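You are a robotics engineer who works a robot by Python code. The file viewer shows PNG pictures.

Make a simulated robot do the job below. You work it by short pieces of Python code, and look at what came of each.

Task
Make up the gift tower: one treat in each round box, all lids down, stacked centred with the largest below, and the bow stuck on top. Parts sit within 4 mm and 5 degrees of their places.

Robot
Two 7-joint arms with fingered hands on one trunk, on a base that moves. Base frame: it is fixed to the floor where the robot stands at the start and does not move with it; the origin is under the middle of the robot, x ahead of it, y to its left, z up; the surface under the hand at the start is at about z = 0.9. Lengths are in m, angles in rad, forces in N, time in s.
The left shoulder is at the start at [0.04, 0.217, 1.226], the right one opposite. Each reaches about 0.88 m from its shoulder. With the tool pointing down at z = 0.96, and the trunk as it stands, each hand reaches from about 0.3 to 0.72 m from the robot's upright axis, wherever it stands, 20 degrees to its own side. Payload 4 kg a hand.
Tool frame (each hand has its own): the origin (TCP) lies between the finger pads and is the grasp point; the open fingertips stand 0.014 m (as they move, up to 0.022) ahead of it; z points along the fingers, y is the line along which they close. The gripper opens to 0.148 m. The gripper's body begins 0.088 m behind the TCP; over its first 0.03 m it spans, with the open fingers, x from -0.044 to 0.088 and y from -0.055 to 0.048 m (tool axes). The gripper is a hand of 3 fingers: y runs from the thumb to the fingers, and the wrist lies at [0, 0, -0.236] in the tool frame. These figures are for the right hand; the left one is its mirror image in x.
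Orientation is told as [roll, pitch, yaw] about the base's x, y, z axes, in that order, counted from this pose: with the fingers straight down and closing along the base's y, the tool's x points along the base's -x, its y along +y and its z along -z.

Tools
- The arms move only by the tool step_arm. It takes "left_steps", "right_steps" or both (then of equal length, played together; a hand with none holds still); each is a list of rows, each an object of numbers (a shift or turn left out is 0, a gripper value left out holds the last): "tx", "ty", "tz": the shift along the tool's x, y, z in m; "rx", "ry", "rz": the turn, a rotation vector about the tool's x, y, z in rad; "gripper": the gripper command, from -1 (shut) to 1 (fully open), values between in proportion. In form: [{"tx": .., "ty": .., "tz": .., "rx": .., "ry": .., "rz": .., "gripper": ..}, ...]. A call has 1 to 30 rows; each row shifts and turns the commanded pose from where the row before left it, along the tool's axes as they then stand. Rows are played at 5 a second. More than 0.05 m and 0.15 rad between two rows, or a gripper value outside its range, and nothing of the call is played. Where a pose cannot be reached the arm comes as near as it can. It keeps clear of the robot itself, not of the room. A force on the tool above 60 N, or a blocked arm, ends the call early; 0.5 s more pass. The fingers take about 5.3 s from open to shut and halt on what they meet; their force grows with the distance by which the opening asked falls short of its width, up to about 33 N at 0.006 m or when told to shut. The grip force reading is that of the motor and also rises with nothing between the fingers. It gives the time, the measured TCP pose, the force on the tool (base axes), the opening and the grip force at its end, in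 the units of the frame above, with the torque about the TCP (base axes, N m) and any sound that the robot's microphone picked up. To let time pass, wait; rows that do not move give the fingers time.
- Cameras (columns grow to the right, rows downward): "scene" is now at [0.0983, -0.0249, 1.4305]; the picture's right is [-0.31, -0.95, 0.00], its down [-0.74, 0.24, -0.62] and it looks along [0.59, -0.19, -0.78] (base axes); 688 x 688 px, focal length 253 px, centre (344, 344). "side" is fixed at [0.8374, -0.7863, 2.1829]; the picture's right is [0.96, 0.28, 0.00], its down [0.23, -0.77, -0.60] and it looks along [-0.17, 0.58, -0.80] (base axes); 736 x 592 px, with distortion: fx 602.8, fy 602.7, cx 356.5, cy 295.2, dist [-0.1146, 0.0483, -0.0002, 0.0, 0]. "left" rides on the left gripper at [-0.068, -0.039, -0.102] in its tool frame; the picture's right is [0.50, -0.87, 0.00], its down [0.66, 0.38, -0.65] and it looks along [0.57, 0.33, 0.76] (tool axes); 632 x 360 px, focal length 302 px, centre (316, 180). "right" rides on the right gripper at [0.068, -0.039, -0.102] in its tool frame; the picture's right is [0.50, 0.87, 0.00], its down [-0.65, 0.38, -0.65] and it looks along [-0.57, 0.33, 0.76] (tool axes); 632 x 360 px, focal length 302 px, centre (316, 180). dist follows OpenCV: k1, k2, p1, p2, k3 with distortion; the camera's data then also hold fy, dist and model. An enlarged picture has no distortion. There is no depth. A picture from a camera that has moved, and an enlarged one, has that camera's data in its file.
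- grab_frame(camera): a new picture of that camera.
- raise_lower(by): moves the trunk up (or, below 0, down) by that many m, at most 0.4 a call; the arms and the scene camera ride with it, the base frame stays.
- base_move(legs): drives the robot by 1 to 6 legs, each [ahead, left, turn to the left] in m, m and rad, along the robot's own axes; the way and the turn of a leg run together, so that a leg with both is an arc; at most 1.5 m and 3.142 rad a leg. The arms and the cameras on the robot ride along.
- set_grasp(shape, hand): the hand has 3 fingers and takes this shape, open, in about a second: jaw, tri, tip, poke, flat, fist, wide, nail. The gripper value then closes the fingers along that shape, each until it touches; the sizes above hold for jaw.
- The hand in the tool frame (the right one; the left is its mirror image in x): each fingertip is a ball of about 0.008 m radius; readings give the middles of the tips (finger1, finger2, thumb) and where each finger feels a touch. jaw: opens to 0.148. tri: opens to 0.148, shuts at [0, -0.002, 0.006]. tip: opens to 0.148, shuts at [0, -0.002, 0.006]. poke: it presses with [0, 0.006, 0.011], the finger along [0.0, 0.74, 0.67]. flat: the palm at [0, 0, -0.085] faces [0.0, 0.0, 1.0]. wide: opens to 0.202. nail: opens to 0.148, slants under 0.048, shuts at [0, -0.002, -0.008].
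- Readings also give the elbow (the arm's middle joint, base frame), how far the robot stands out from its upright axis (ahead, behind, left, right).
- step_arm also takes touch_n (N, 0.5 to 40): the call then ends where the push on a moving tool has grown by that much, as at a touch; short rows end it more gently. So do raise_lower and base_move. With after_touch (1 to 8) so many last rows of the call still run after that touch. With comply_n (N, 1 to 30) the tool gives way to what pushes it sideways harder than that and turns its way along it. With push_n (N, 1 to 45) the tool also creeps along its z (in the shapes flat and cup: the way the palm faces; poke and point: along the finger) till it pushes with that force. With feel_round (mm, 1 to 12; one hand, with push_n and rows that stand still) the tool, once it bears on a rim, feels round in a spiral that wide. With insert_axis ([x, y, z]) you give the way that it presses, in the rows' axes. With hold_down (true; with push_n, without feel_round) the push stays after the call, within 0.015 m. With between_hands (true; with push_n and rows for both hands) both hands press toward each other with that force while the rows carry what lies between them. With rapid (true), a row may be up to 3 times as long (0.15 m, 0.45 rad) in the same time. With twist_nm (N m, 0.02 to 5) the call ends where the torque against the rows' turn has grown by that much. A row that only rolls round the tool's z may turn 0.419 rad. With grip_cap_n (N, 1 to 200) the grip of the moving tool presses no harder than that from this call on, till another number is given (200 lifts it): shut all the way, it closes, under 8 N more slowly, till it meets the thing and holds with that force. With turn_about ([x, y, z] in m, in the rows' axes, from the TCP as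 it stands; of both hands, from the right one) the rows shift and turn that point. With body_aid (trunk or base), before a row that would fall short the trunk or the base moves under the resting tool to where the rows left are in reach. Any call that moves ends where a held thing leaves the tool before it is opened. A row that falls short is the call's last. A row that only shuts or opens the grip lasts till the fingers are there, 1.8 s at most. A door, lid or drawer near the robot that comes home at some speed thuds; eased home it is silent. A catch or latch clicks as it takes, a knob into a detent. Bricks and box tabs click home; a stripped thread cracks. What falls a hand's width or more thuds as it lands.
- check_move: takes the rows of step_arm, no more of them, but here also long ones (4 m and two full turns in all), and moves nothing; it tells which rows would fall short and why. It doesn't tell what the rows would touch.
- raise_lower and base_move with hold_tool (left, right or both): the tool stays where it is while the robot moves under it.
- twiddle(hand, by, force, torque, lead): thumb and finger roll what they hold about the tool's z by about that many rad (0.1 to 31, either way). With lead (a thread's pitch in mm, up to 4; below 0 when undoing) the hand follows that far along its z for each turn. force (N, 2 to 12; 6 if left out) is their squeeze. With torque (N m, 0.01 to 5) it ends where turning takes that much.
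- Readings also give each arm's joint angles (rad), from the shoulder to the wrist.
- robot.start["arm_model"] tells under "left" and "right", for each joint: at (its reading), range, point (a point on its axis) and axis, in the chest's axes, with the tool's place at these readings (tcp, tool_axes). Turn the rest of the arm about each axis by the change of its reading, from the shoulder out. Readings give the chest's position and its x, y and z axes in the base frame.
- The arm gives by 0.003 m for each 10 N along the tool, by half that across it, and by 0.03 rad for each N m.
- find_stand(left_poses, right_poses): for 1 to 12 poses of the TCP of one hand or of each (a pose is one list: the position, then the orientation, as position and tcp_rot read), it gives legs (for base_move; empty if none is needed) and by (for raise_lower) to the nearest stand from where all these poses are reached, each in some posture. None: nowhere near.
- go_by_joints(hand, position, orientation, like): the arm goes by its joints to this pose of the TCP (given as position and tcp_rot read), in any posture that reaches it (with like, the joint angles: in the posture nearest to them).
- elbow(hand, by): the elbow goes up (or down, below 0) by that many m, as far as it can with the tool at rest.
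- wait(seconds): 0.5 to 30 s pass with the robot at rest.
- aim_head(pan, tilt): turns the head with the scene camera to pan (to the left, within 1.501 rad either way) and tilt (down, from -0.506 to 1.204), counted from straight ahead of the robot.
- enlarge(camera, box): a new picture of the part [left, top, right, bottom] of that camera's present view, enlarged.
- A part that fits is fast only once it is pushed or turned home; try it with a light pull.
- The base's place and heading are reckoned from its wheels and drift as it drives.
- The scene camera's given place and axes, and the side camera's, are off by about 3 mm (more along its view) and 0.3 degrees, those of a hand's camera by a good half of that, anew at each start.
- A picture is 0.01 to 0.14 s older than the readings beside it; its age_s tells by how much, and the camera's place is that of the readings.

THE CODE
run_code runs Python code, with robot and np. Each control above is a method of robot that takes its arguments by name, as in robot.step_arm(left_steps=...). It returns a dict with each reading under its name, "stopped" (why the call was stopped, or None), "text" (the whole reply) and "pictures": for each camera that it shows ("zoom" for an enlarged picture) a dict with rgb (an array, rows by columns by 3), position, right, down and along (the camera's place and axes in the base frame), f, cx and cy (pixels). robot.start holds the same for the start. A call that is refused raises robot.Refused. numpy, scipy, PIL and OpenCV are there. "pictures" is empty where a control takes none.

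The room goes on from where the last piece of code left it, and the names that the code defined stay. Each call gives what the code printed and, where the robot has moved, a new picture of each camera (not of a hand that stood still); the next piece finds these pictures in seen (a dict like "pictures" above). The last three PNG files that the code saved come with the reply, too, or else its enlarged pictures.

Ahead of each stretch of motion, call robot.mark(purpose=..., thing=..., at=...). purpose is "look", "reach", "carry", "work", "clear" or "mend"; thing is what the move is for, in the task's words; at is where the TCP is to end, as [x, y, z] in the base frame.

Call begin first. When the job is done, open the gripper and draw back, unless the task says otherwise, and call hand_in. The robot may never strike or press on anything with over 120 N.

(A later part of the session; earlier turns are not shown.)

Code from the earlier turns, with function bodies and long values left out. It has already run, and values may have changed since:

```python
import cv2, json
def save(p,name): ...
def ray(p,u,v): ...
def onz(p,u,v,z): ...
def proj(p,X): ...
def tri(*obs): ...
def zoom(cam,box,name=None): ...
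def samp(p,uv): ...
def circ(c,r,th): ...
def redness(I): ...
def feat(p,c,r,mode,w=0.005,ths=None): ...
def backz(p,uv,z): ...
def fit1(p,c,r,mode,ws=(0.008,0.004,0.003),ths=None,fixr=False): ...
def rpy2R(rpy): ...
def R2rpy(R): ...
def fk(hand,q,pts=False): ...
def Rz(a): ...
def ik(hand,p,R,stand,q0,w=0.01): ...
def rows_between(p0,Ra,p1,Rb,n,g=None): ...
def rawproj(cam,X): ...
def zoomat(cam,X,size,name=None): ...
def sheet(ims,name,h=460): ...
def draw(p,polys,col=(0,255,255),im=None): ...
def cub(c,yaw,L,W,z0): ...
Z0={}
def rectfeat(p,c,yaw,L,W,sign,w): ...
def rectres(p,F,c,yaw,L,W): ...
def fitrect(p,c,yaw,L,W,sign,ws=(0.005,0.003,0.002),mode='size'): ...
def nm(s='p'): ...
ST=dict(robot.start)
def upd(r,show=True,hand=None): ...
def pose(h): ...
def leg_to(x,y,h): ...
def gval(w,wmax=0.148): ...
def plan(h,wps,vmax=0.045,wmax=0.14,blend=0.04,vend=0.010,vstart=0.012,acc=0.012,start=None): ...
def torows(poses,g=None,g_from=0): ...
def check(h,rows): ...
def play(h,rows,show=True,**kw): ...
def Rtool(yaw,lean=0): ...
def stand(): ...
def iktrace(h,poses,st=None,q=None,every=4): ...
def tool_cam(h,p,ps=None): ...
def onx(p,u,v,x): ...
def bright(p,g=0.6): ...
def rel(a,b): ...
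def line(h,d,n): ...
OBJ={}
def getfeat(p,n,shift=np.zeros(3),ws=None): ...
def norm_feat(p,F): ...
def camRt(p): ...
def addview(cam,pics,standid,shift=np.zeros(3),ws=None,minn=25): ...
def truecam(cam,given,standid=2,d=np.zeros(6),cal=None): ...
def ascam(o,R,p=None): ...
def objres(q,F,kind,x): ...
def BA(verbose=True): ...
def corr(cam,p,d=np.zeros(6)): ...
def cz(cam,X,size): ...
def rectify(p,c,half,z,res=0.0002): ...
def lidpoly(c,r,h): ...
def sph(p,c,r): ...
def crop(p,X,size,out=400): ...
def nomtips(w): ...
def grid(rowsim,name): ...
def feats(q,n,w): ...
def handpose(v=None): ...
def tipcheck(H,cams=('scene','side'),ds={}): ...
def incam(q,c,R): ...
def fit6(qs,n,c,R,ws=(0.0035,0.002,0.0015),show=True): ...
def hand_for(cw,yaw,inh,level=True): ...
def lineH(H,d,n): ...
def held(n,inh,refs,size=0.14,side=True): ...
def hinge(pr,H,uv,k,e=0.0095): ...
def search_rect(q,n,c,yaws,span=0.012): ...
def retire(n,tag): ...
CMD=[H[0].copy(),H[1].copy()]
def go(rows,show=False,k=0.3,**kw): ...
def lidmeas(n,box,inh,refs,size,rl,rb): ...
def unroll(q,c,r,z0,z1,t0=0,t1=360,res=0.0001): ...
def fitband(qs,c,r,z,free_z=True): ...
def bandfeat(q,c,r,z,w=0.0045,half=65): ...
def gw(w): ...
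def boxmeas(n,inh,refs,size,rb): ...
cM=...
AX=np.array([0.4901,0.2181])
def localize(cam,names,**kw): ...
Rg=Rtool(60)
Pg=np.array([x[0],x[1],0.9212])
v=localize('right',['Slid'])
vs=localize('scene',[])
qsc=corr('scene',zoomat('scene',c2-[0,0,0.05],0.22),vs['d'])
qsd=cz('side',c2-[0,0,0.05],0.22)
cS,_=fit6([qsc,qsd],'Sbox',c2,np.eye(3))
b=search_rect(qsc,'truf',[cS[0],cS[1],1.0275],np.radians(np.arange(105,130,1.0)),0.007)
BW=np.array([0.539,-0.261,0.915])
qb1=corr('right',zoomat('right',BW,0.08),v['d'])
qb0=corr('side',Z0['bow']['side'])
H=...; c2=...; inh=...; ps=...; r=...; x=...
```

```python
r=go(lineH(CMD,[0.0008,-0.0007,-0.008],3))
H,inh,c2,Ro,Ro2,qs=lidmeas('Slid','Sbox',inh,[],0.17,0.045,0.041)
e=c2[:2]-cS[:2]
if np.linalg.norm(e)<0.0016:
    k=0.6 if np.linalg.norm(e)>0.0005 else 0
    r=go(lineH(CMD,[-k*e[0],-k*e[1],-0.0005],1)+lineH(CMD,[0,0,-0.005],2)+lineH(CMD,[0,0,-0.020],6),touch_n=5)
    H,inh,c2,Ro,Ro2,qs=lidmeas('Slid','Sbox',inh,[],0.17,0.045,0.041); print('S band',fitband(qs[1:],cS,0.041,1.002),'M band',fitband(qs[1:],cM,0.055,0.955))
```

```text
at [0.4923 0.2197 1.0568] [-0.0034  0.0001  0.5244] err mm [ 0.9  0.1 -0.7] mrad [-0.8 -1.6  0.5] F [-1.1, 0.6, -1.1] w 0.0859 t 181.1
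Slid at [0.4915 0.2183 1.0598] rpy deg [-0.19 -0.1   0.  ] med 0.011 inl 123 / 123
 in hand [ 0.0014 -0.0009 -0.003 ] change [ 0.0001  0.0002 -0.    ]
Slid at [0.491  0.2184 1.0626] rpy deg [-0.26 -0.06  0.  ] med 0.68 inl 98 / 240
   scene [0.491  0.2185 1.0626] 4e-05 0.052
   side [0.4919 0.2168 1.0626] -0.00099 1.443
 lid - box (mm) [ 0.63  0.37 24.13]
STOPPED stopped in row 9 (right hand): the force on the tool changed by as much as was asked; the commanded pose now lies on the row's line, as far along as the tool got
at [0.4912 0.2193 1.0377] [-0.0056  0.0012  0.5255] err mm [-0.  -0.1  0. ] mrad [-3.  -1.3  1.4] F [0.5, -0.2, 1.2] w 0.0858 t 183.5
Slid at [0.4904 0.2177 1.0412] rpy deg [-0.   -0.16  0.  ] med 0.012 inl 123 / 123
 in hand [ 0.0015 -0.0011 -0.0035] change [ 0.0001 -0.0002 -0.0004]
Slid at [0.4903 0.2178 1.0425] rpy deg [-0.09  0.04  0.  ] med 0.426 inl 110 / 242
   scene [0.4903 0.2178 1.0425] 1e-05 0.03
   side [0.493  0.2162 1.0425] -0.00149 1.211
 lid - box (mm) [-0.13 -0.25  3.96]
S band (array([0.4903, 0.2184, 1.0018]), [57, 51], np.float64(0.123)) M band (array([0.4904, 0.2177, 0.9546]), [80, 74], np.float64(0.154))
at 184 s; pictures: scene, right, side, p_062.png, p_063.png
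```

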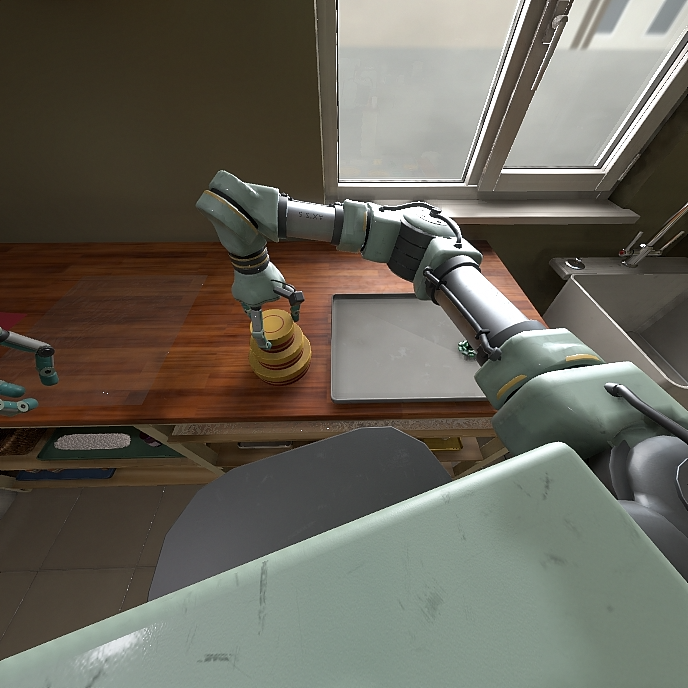

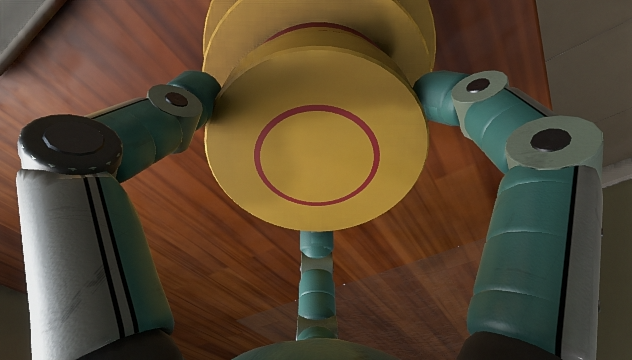

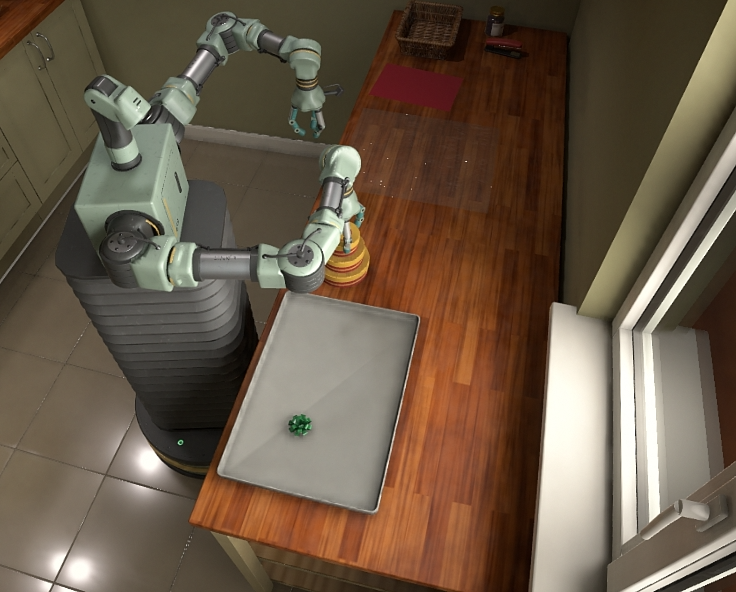

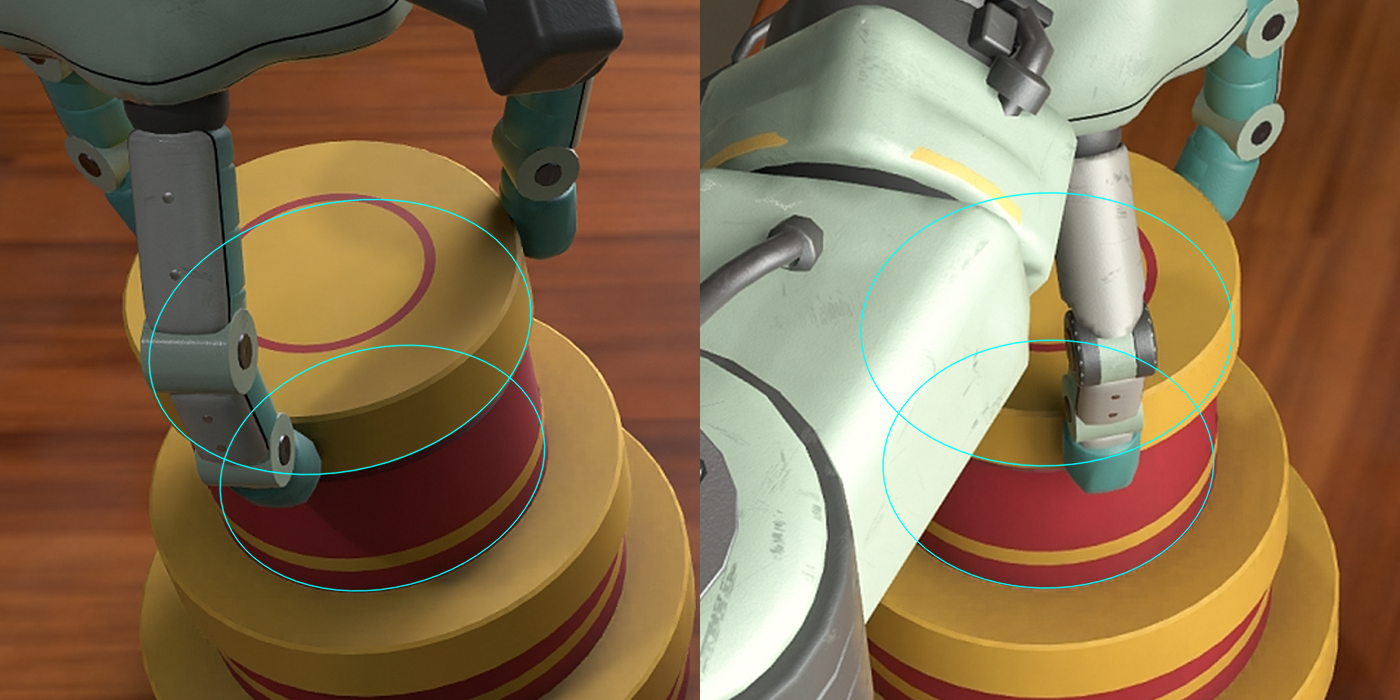

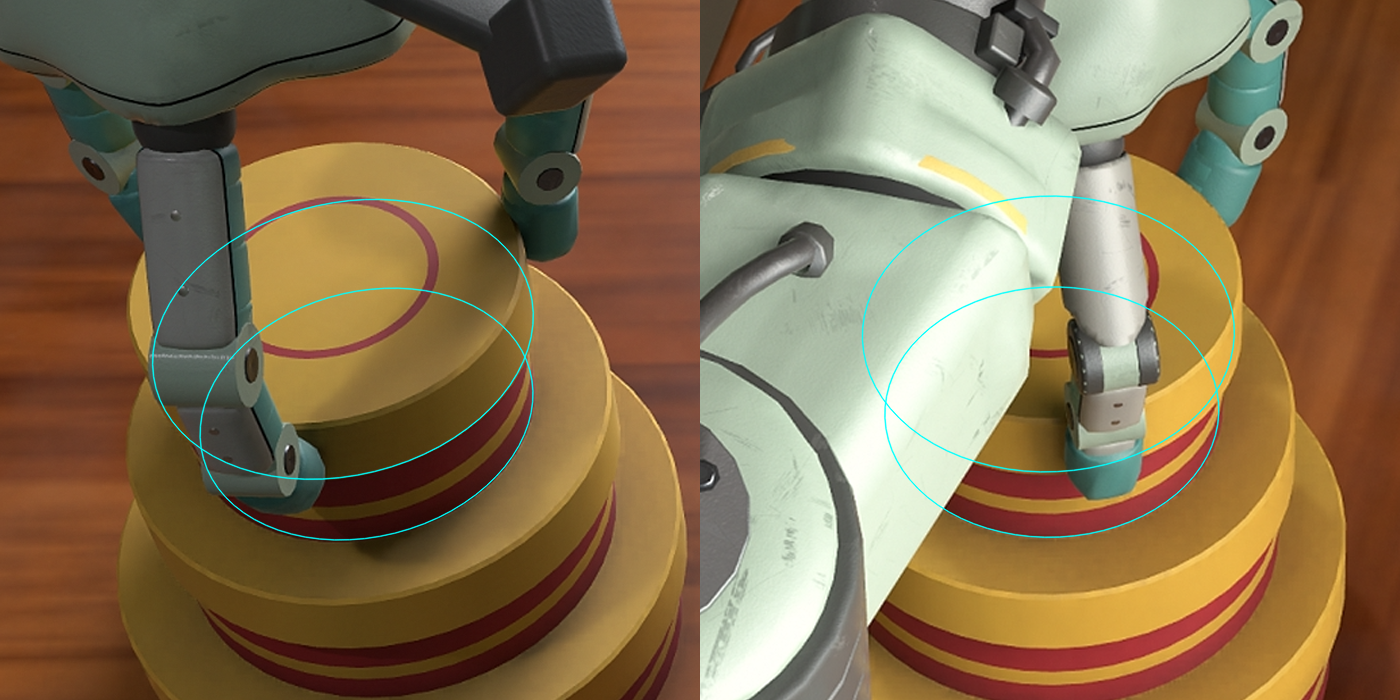

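```python
robot.mark(purpose='clear',thing='small lid',at=[0.49,0.219,1.08])
r=go([{'gripper':gw(0.104)}],k=0.3); print(r.get('right_touch'))
BW=np.array([0.539,-0.2625,0.915]); Rg=Rtool(30); Pg=np.array([BW[0],BW[1],0.9215])
if not r.get('right_touch'):
    robot.mark(purpose='reach',thing='bow',at=Pg.tolist())
    ps=plan('right',[(CMD[0]+[0,0,0.068],CMD[1]),(Pg+[0,0,0.105],Rg),(Pg+[0,0,0.032],Rg)],vmax=0.042,acc=0.008,vstart=0.008,vend=0.004,blend=[0.032,0.045],start=tuple(CMD)); print(len(ps))
    k=next(i for i,(p,_) in enumerate(ps) if p[2]>CMD[0][2]+0.035)
    r=go(torows(ps,gw(0.068),k)); H=handpose(); print(Pg,ST['right_fingertips'])
    vs=localize('scene',[]); qsc=corr('scene',zoomat('scene',c2-[0,0,0.05],0.22),vs['d']); qsd=cz('side',c2-[0,0,0.05],0.22)
    cSL,_=fit6([qsc,qsd],'Slid',c2,np.eye(3)); OBJ['Slid']['x'][:3]=cSL
    print('S band',fitband([qsc,qsd],cS,0.041,1.002),'M band',fitband([qsc,qsd],cM,0.055,0.955),'L band',fitband([qsc,qsd],AX,0.069,0.9078))
    sheet([qsc,qsd],nm(),600)
    QB=[cz('right',BW,0.07),corr('scene',zoomat('scene',BW,0.07),vs['d']),cz('side',BW,0.07)]
    sheet([crop(q,BW,0.075,560) for q in QB],nm(),560)
    sheet([rectify(QB[0],BW,0.04,z,0.00014) for z in (0.9045,0.915,0.925)],nm(),570)
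```

```text
at [0.4911 0.2205 1.0375] [-0.0057  0.001   0.5255] err mm [-0.2  1.1 -0.2] mrad [-2.  -1.1  0.9] F [1.2, 0.3, 0.7] w 0.1026 t 184.8
None
20
at [ 0.5389 -0.2618  0.9521] [ 0.0007 -0.0004  0.5244] err mm [-0.1  0.7 -1.4] mrad [0.8 0.  0.8] F [0.6, 0.0, -0.1] w 0.0682 t 190.0
[ 0.539  -0.2625  0.9215] [[0.0361, 0.0206, 0.0065], [-0.0362, 0.0207, 0.0057], [0.0003, -0.0422, 0.0056]]
Slid at [0.4911 0.218  1.0417] rpy deg [ 0.03 -0.05 -0.  ] med 0.046 inl 243 / 243
S band (array([0.4902, 0.2183, 1.0019]), [80, 80], np.float64(0.159)) M band (array([0.4903, 0.2175, 0.9549]), [80, 80], np.float64(0.142)) L band (array([0.4897, 0.2182, 0.9078]), [80, 59], np.float64(0.164))
at 190 s; pictures: scene, right, side, p_064.png, p_065.png, p_066.png
```

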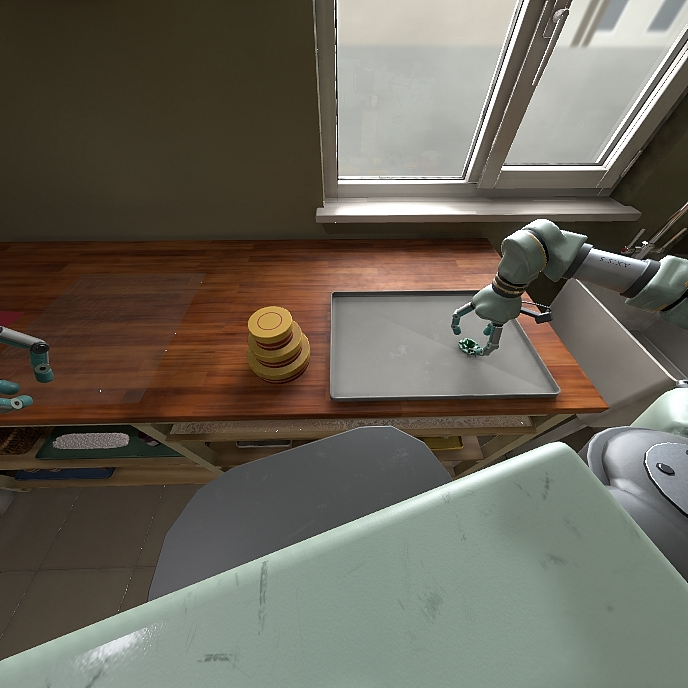

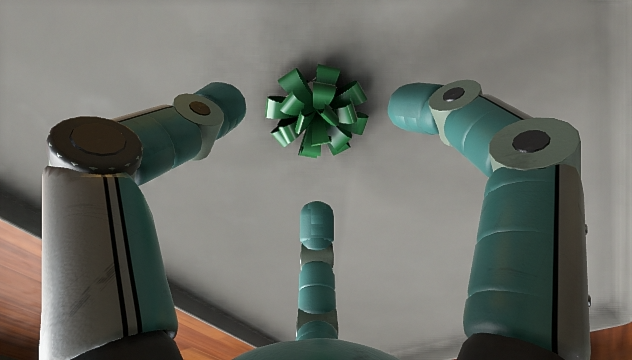

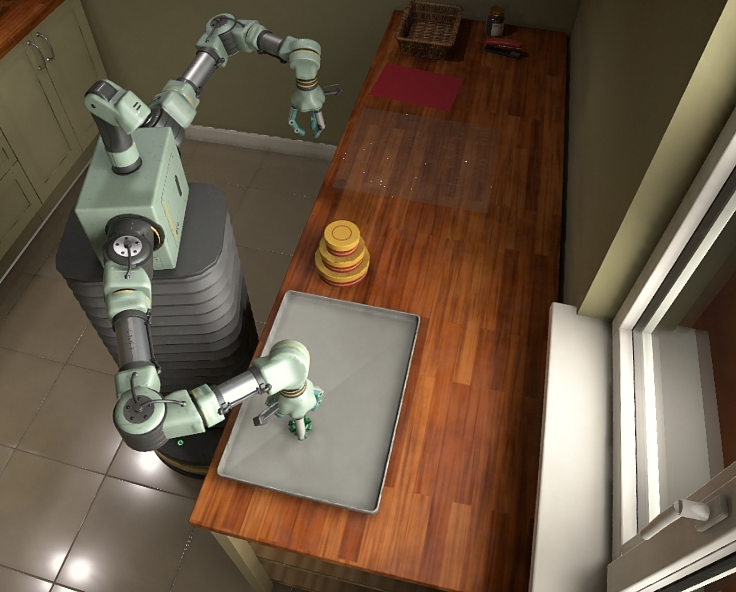

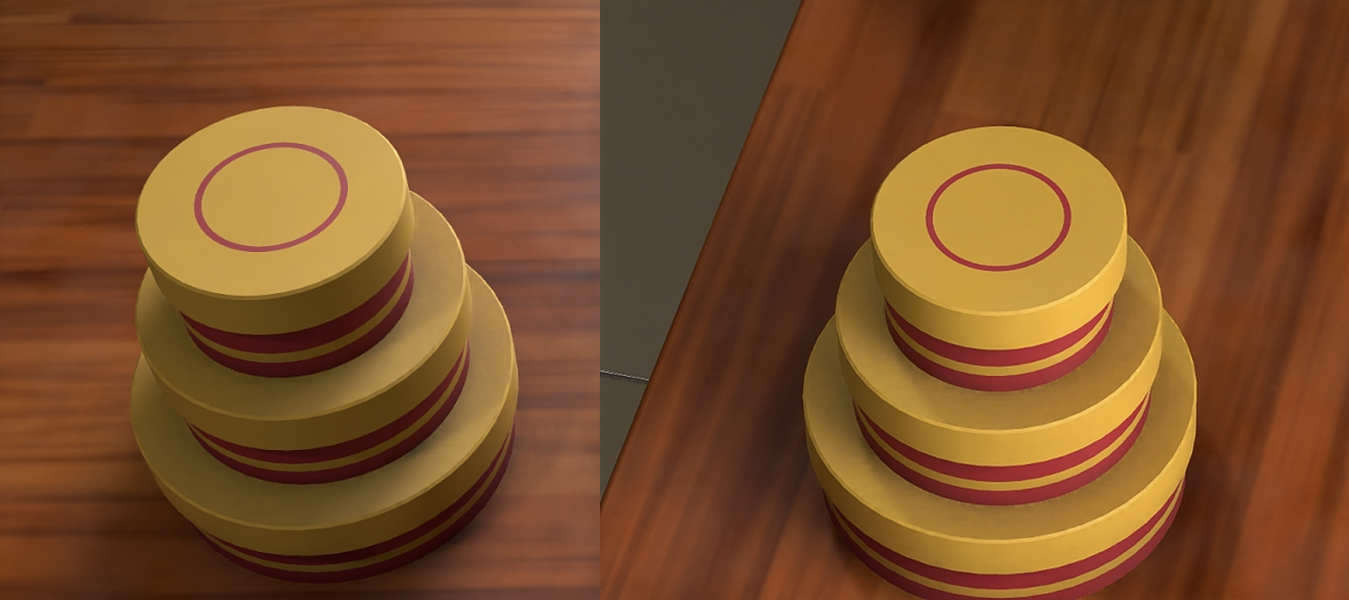

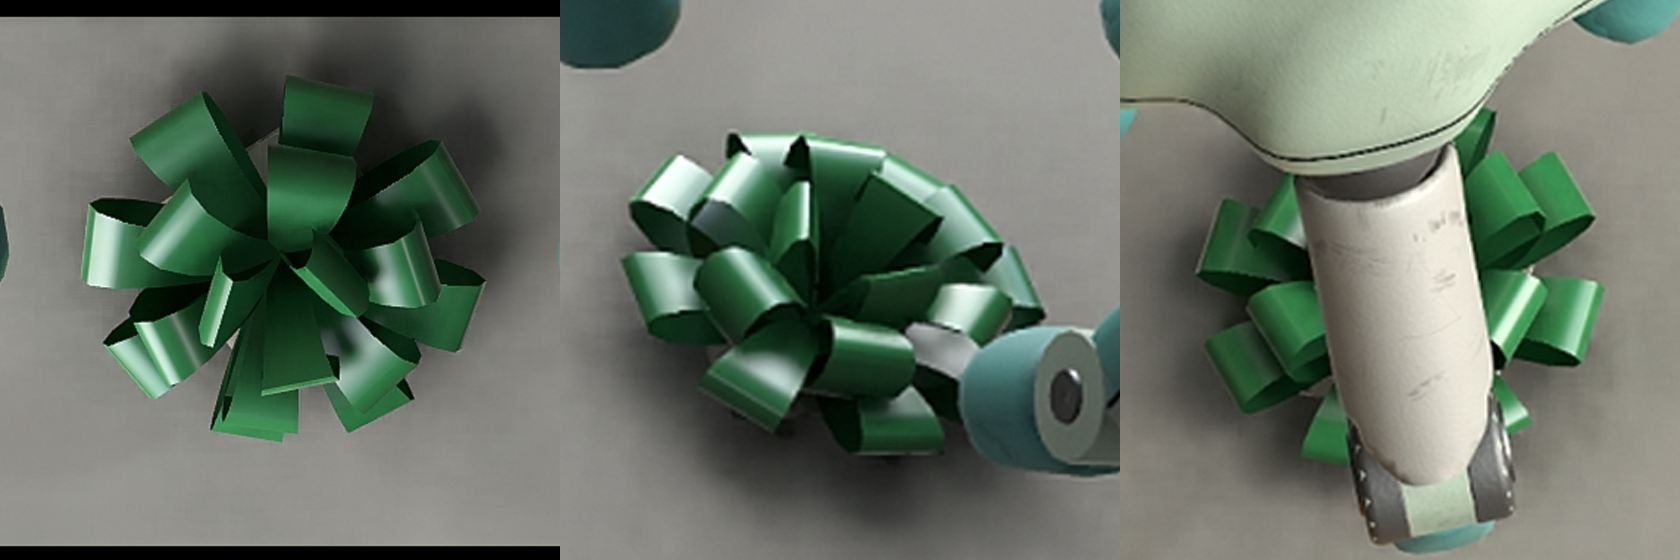

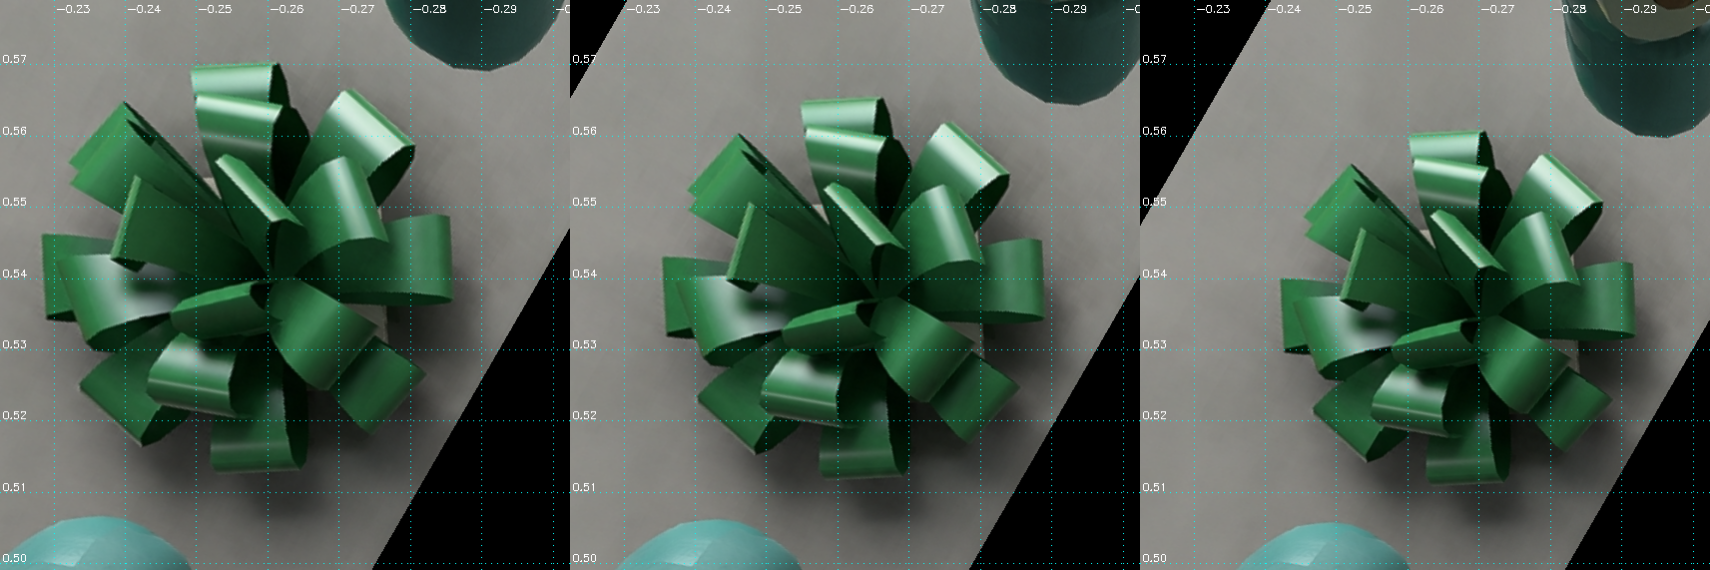

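```python
r=go(lineH(CMD,[0,0,Pg[2]-H[0][2]],6),touch_n=2.5)
if not r['stopped']:
    r=go([{'gripper':-1},{},{}],grip_cap_n=9,show=True)
H=handpose(); vs=localize('scene',['Slid'])
QB=[cz('right',BW,0.07),corr('scene',zoomat('scene',BW,0.07),vs['d']),cz('side',BW,0.07)]
sheet([crop(q,BW,0.085,560) for q in QB],nm(),560)
sheet([rectify(q,BW,0.04,0.915,0.00014) for q in QB],nm(),570)
```

```text
at [ 0.5385 -0.2621  0.9241] [-0.0002 -0.      0.5277] err mm [-0.5  0.1  1.6] mrad [-0.4 -0.2  3.9] F [0.0, -0.3, 0.7] w 0.0682 t 191.7
t: 193.6
right_position: [0.5372, -0.2627, 0.9229]
right_tcp_rot: [-0.001, -0.002, 0.523]
right_wrist_force: [0.6, -1.1, -0.9]
right_mean force: [-0.05, -0.27, 0.23]
right_torque: [-0.01, 0.02, -0.03]
right_gripper_width: 0.0476
right_gripper_force: 8.9
right_shape: wide
right_fingertips: [[0.0245, 0.0157, 0.0055], [-0.0288, 0.0173, 0.0065], [-0.0002, -0.0309, 0.0063]]
right_touch: [[0.0209, 0.012, 0.0058], [-0.0244, 0.0148, 0.005], [-0.0009, -0.0255, 0.0065]]
right_joint angles: [1.241, 1.407, -1.417, 1.943, -2.21, 1.712, 1.407]
right_elbow: [0.334, -0.4551, 1.2044]
right joints allow a turn about the tool's z of: [1.571, -4.363]
robot x, y, heading: [0.024, 0.0368, 0.341]
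chest position: [0.0295, 0.0419, 1.2248]
chest axes: [[0.9422, 0.3351, -0.0032], [-0.3351, 0.9422, 0.0004], [0.0032, 0.0007, 1.0]]
at [ 0.5371 -0.2633  0.9226] [0.0005 0.0002 0.525 ] err mm [-1.7 -1.1 -0.4] mrad [0.2 0.5 0. ] F [0.6, -1.1, -0.9] w 0.0476 t 193.6
  scene Slid inliers 120 / 120 med 0.015
 d [-0.  -0.1 -0.   0.   0.   0. ]
at 194 s; pictures: scene, right, side, p_067.png, p_068.png
```

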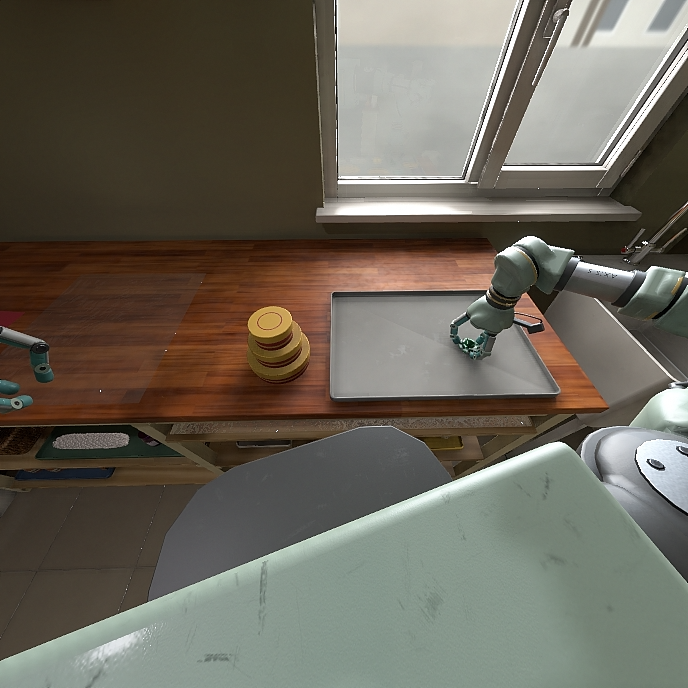

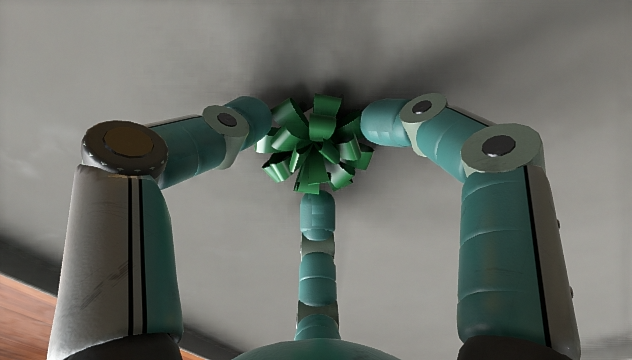

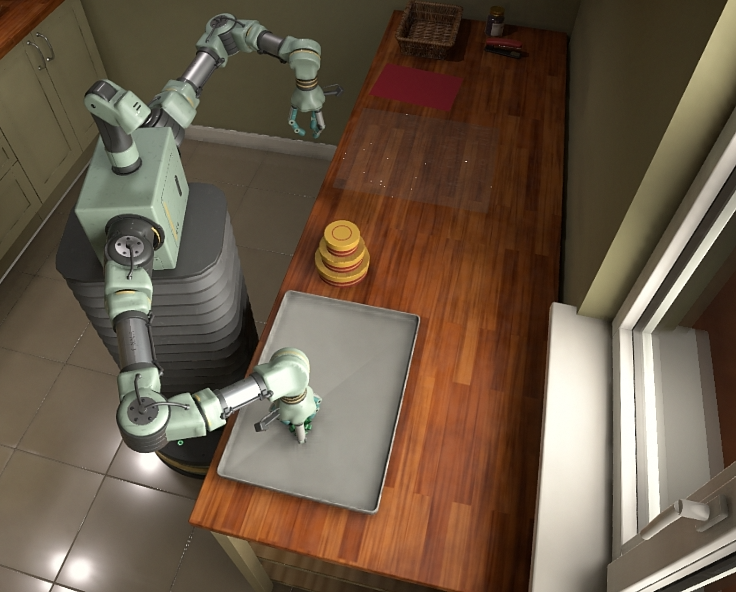

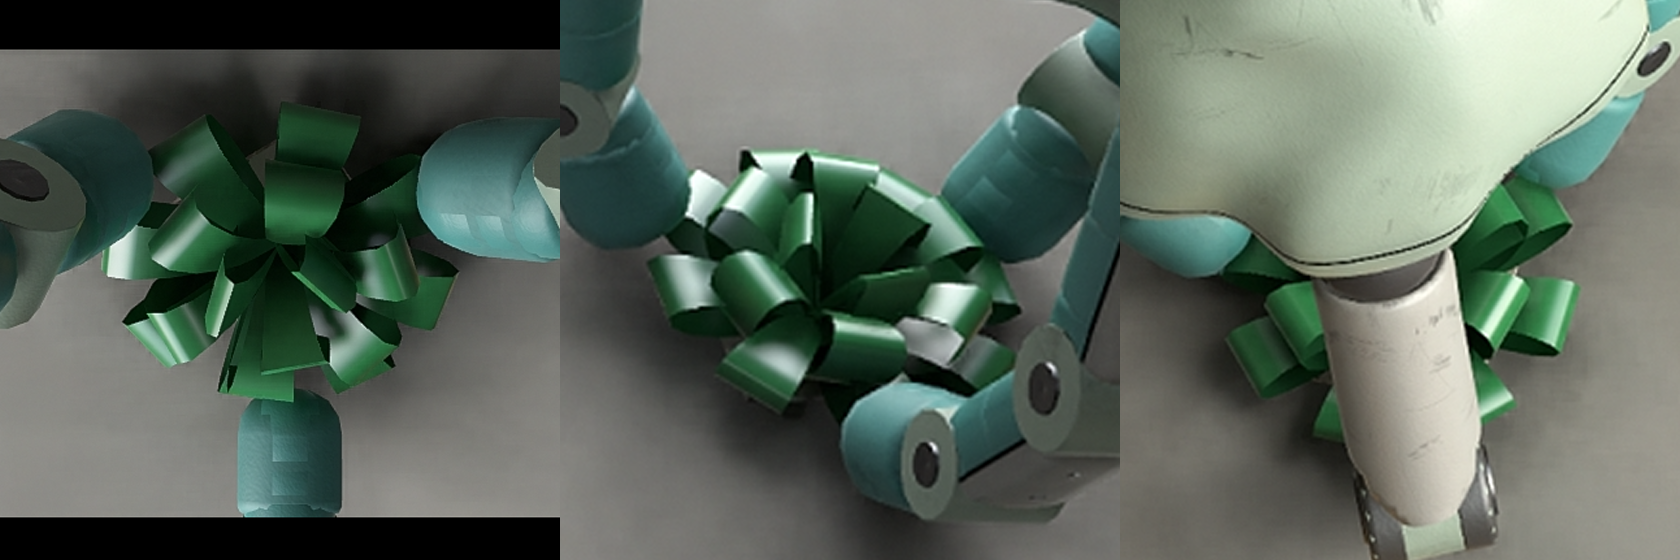

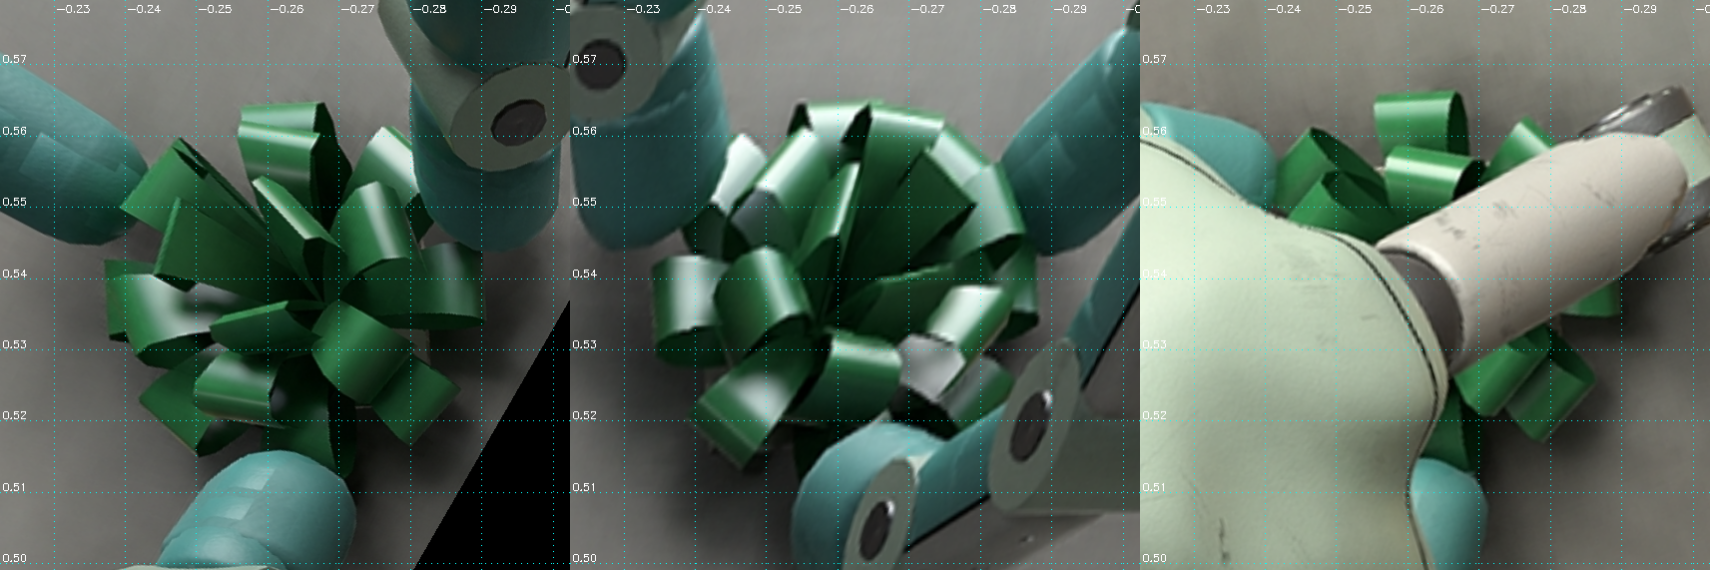

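```python
H=(np.array([0.538,-0.2626,0.9233]),H[1]); inb=H[1].T@np.array([0.0012,0.0005,-0.0083]); qb_in0=QB[0]
TG=np.array([0.4907,0.2180]); Rh=Rtool(30); Ph=np.r_[TG,1.0415+0.0114+0.009]-Rh@inb
robot.mark(purpose='carry',thing='bow',at=(Ph-[0,0,0.009]).tolist())
ps=plan('right',[(CMD[0]+[0,0.003,0.115],CMD[1]),(Ph+[0,0,0.042],Rh),(Ph,Rh)],vmax=0.04,acc=0.007,vstart=0.006,vend=0.003,blend=[0.06,0.025],start=tuple(CMD)); print(len(ps))
r=go(torows(ps)); print(ST['right_fingertips'],r.get('right_touch'))
def bowview(z=None):
    H=handpose(); cb=H[0]+H[1]@inb; print('bow by hand pose',cb); vs=localize('scene',[]); z=z or cb[2]
    Q=[cz('right',cb,0.1),corr('scene',zoomat('scene',cb,0.1),vs['d']),cz('side',cb,0.1)]
    ims=[]
    for q in Q:
        I=rectify(q,TG,0.04,z,0.00014); n=I.shape[0]; cv2.circle(I,(n//2,n//2),int(0.0268/0.00014),(255,0,255),1,cv2.LINE_AA); ims.append(I)
    sheet([crop(q,cb-[0,0,0.015],0.13,560) for q in Q],nm(),560); sheet(ims,nm(),570); return H,cb,Q
H,cb,Q=bowview()
```

```text
22
at [0.4911 0.2166 1.0684] [0.0026 0.0015 0.5191] err mm [ 1.6 -0.9 -1.8] mrad [ 1.4  2.6 -4.5] F [0.7, 0.3, 0.3] w 0.0472 t 199.2
[[0.0245, 0.0157, 0.0055], [-0.0288, 0.0173, 0.0065], [-0.0002, -0.0309, 0.0063]] [[0.0214, 0.011, 0.0055], [-0.0242, 0.014, 0.0059], [-0.0013, -0.0262, 0.0071]]
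bow by hand pose [0.4923 0.2171 1.0601]
at 199 s; pictures: scene, right, side, p_069.png, p_070.png
```

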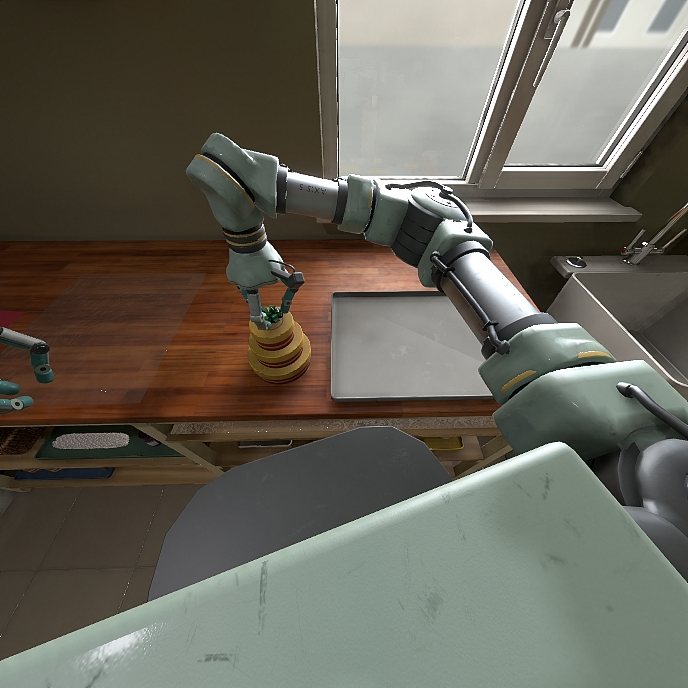

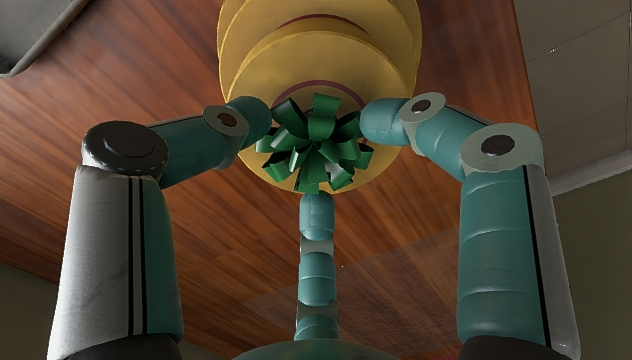

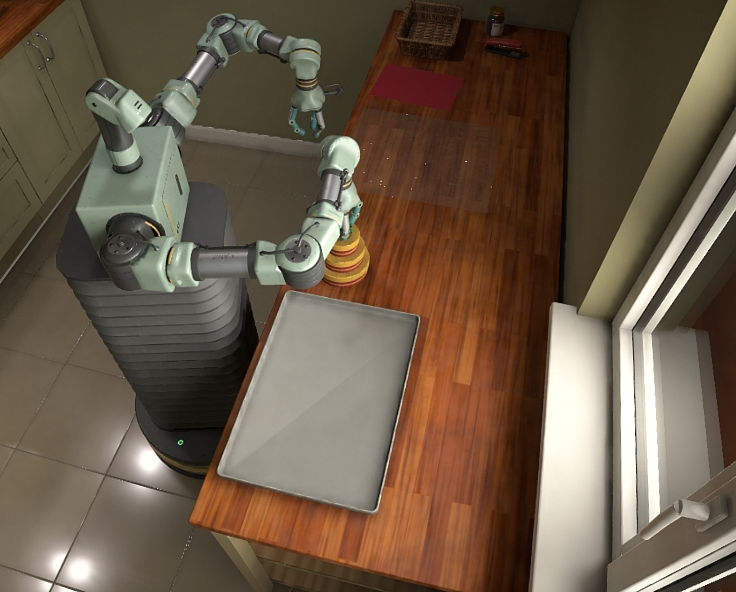

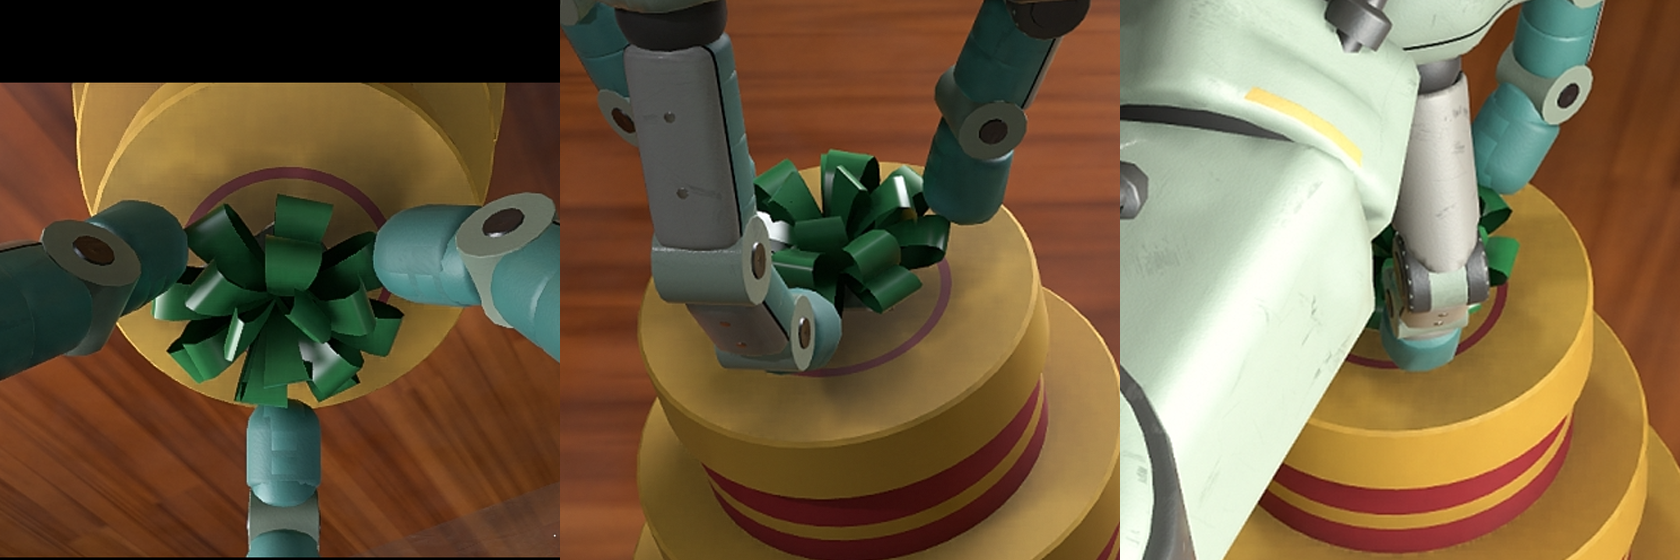

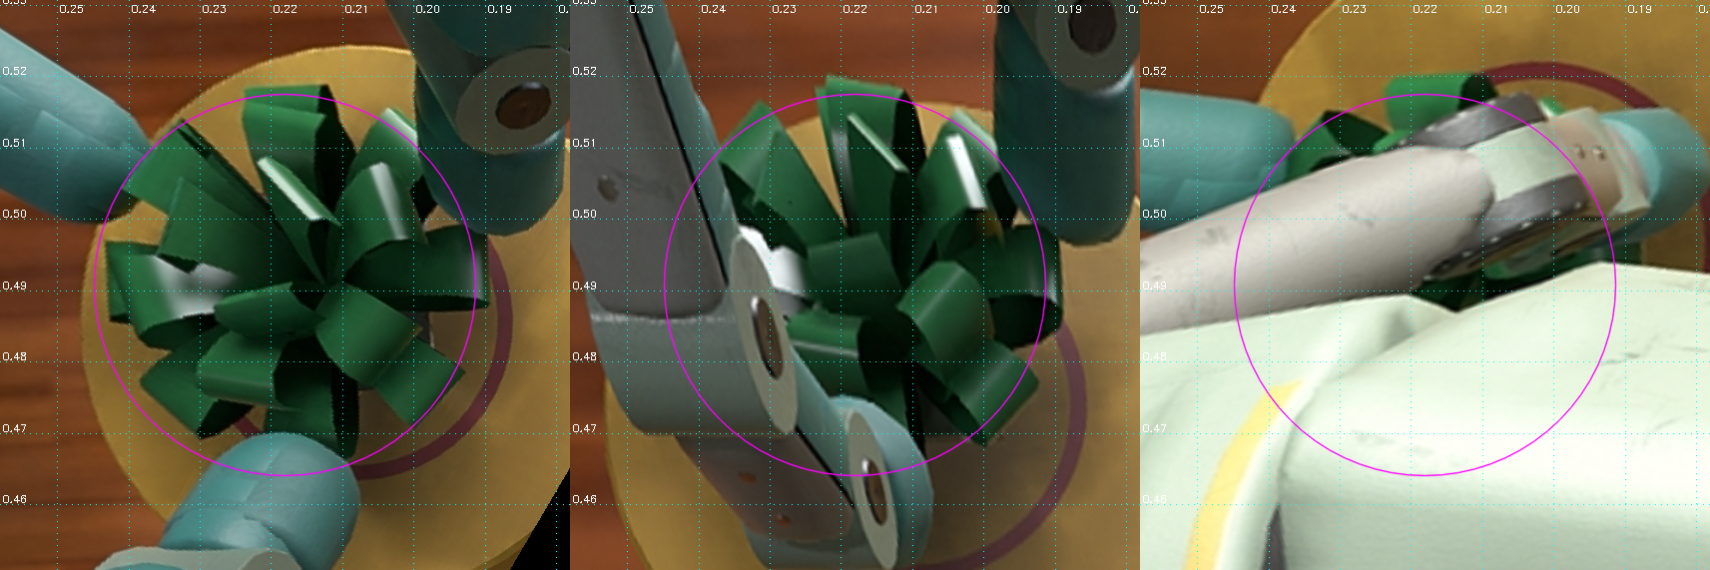

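```python
r=go(lineH(CMD,[-0.0022,0.0018,-0.0045],3))
H,cb,Q=bowview()
```

```text
at [0.4894 0.2201 1.0652] [0.0018 0.0016 0.516 ] err mm [1.6 1.1 0. ] mrad [ 0.3  1.5 -6.3] F [-0.1, -0.2, 0.8] w 0.0472 t 200.1
bow by hand pose [0.4906 0.2206 1.0569]
at 200 s; pictures: scene, right, side, p_071.png, p_072.png
```

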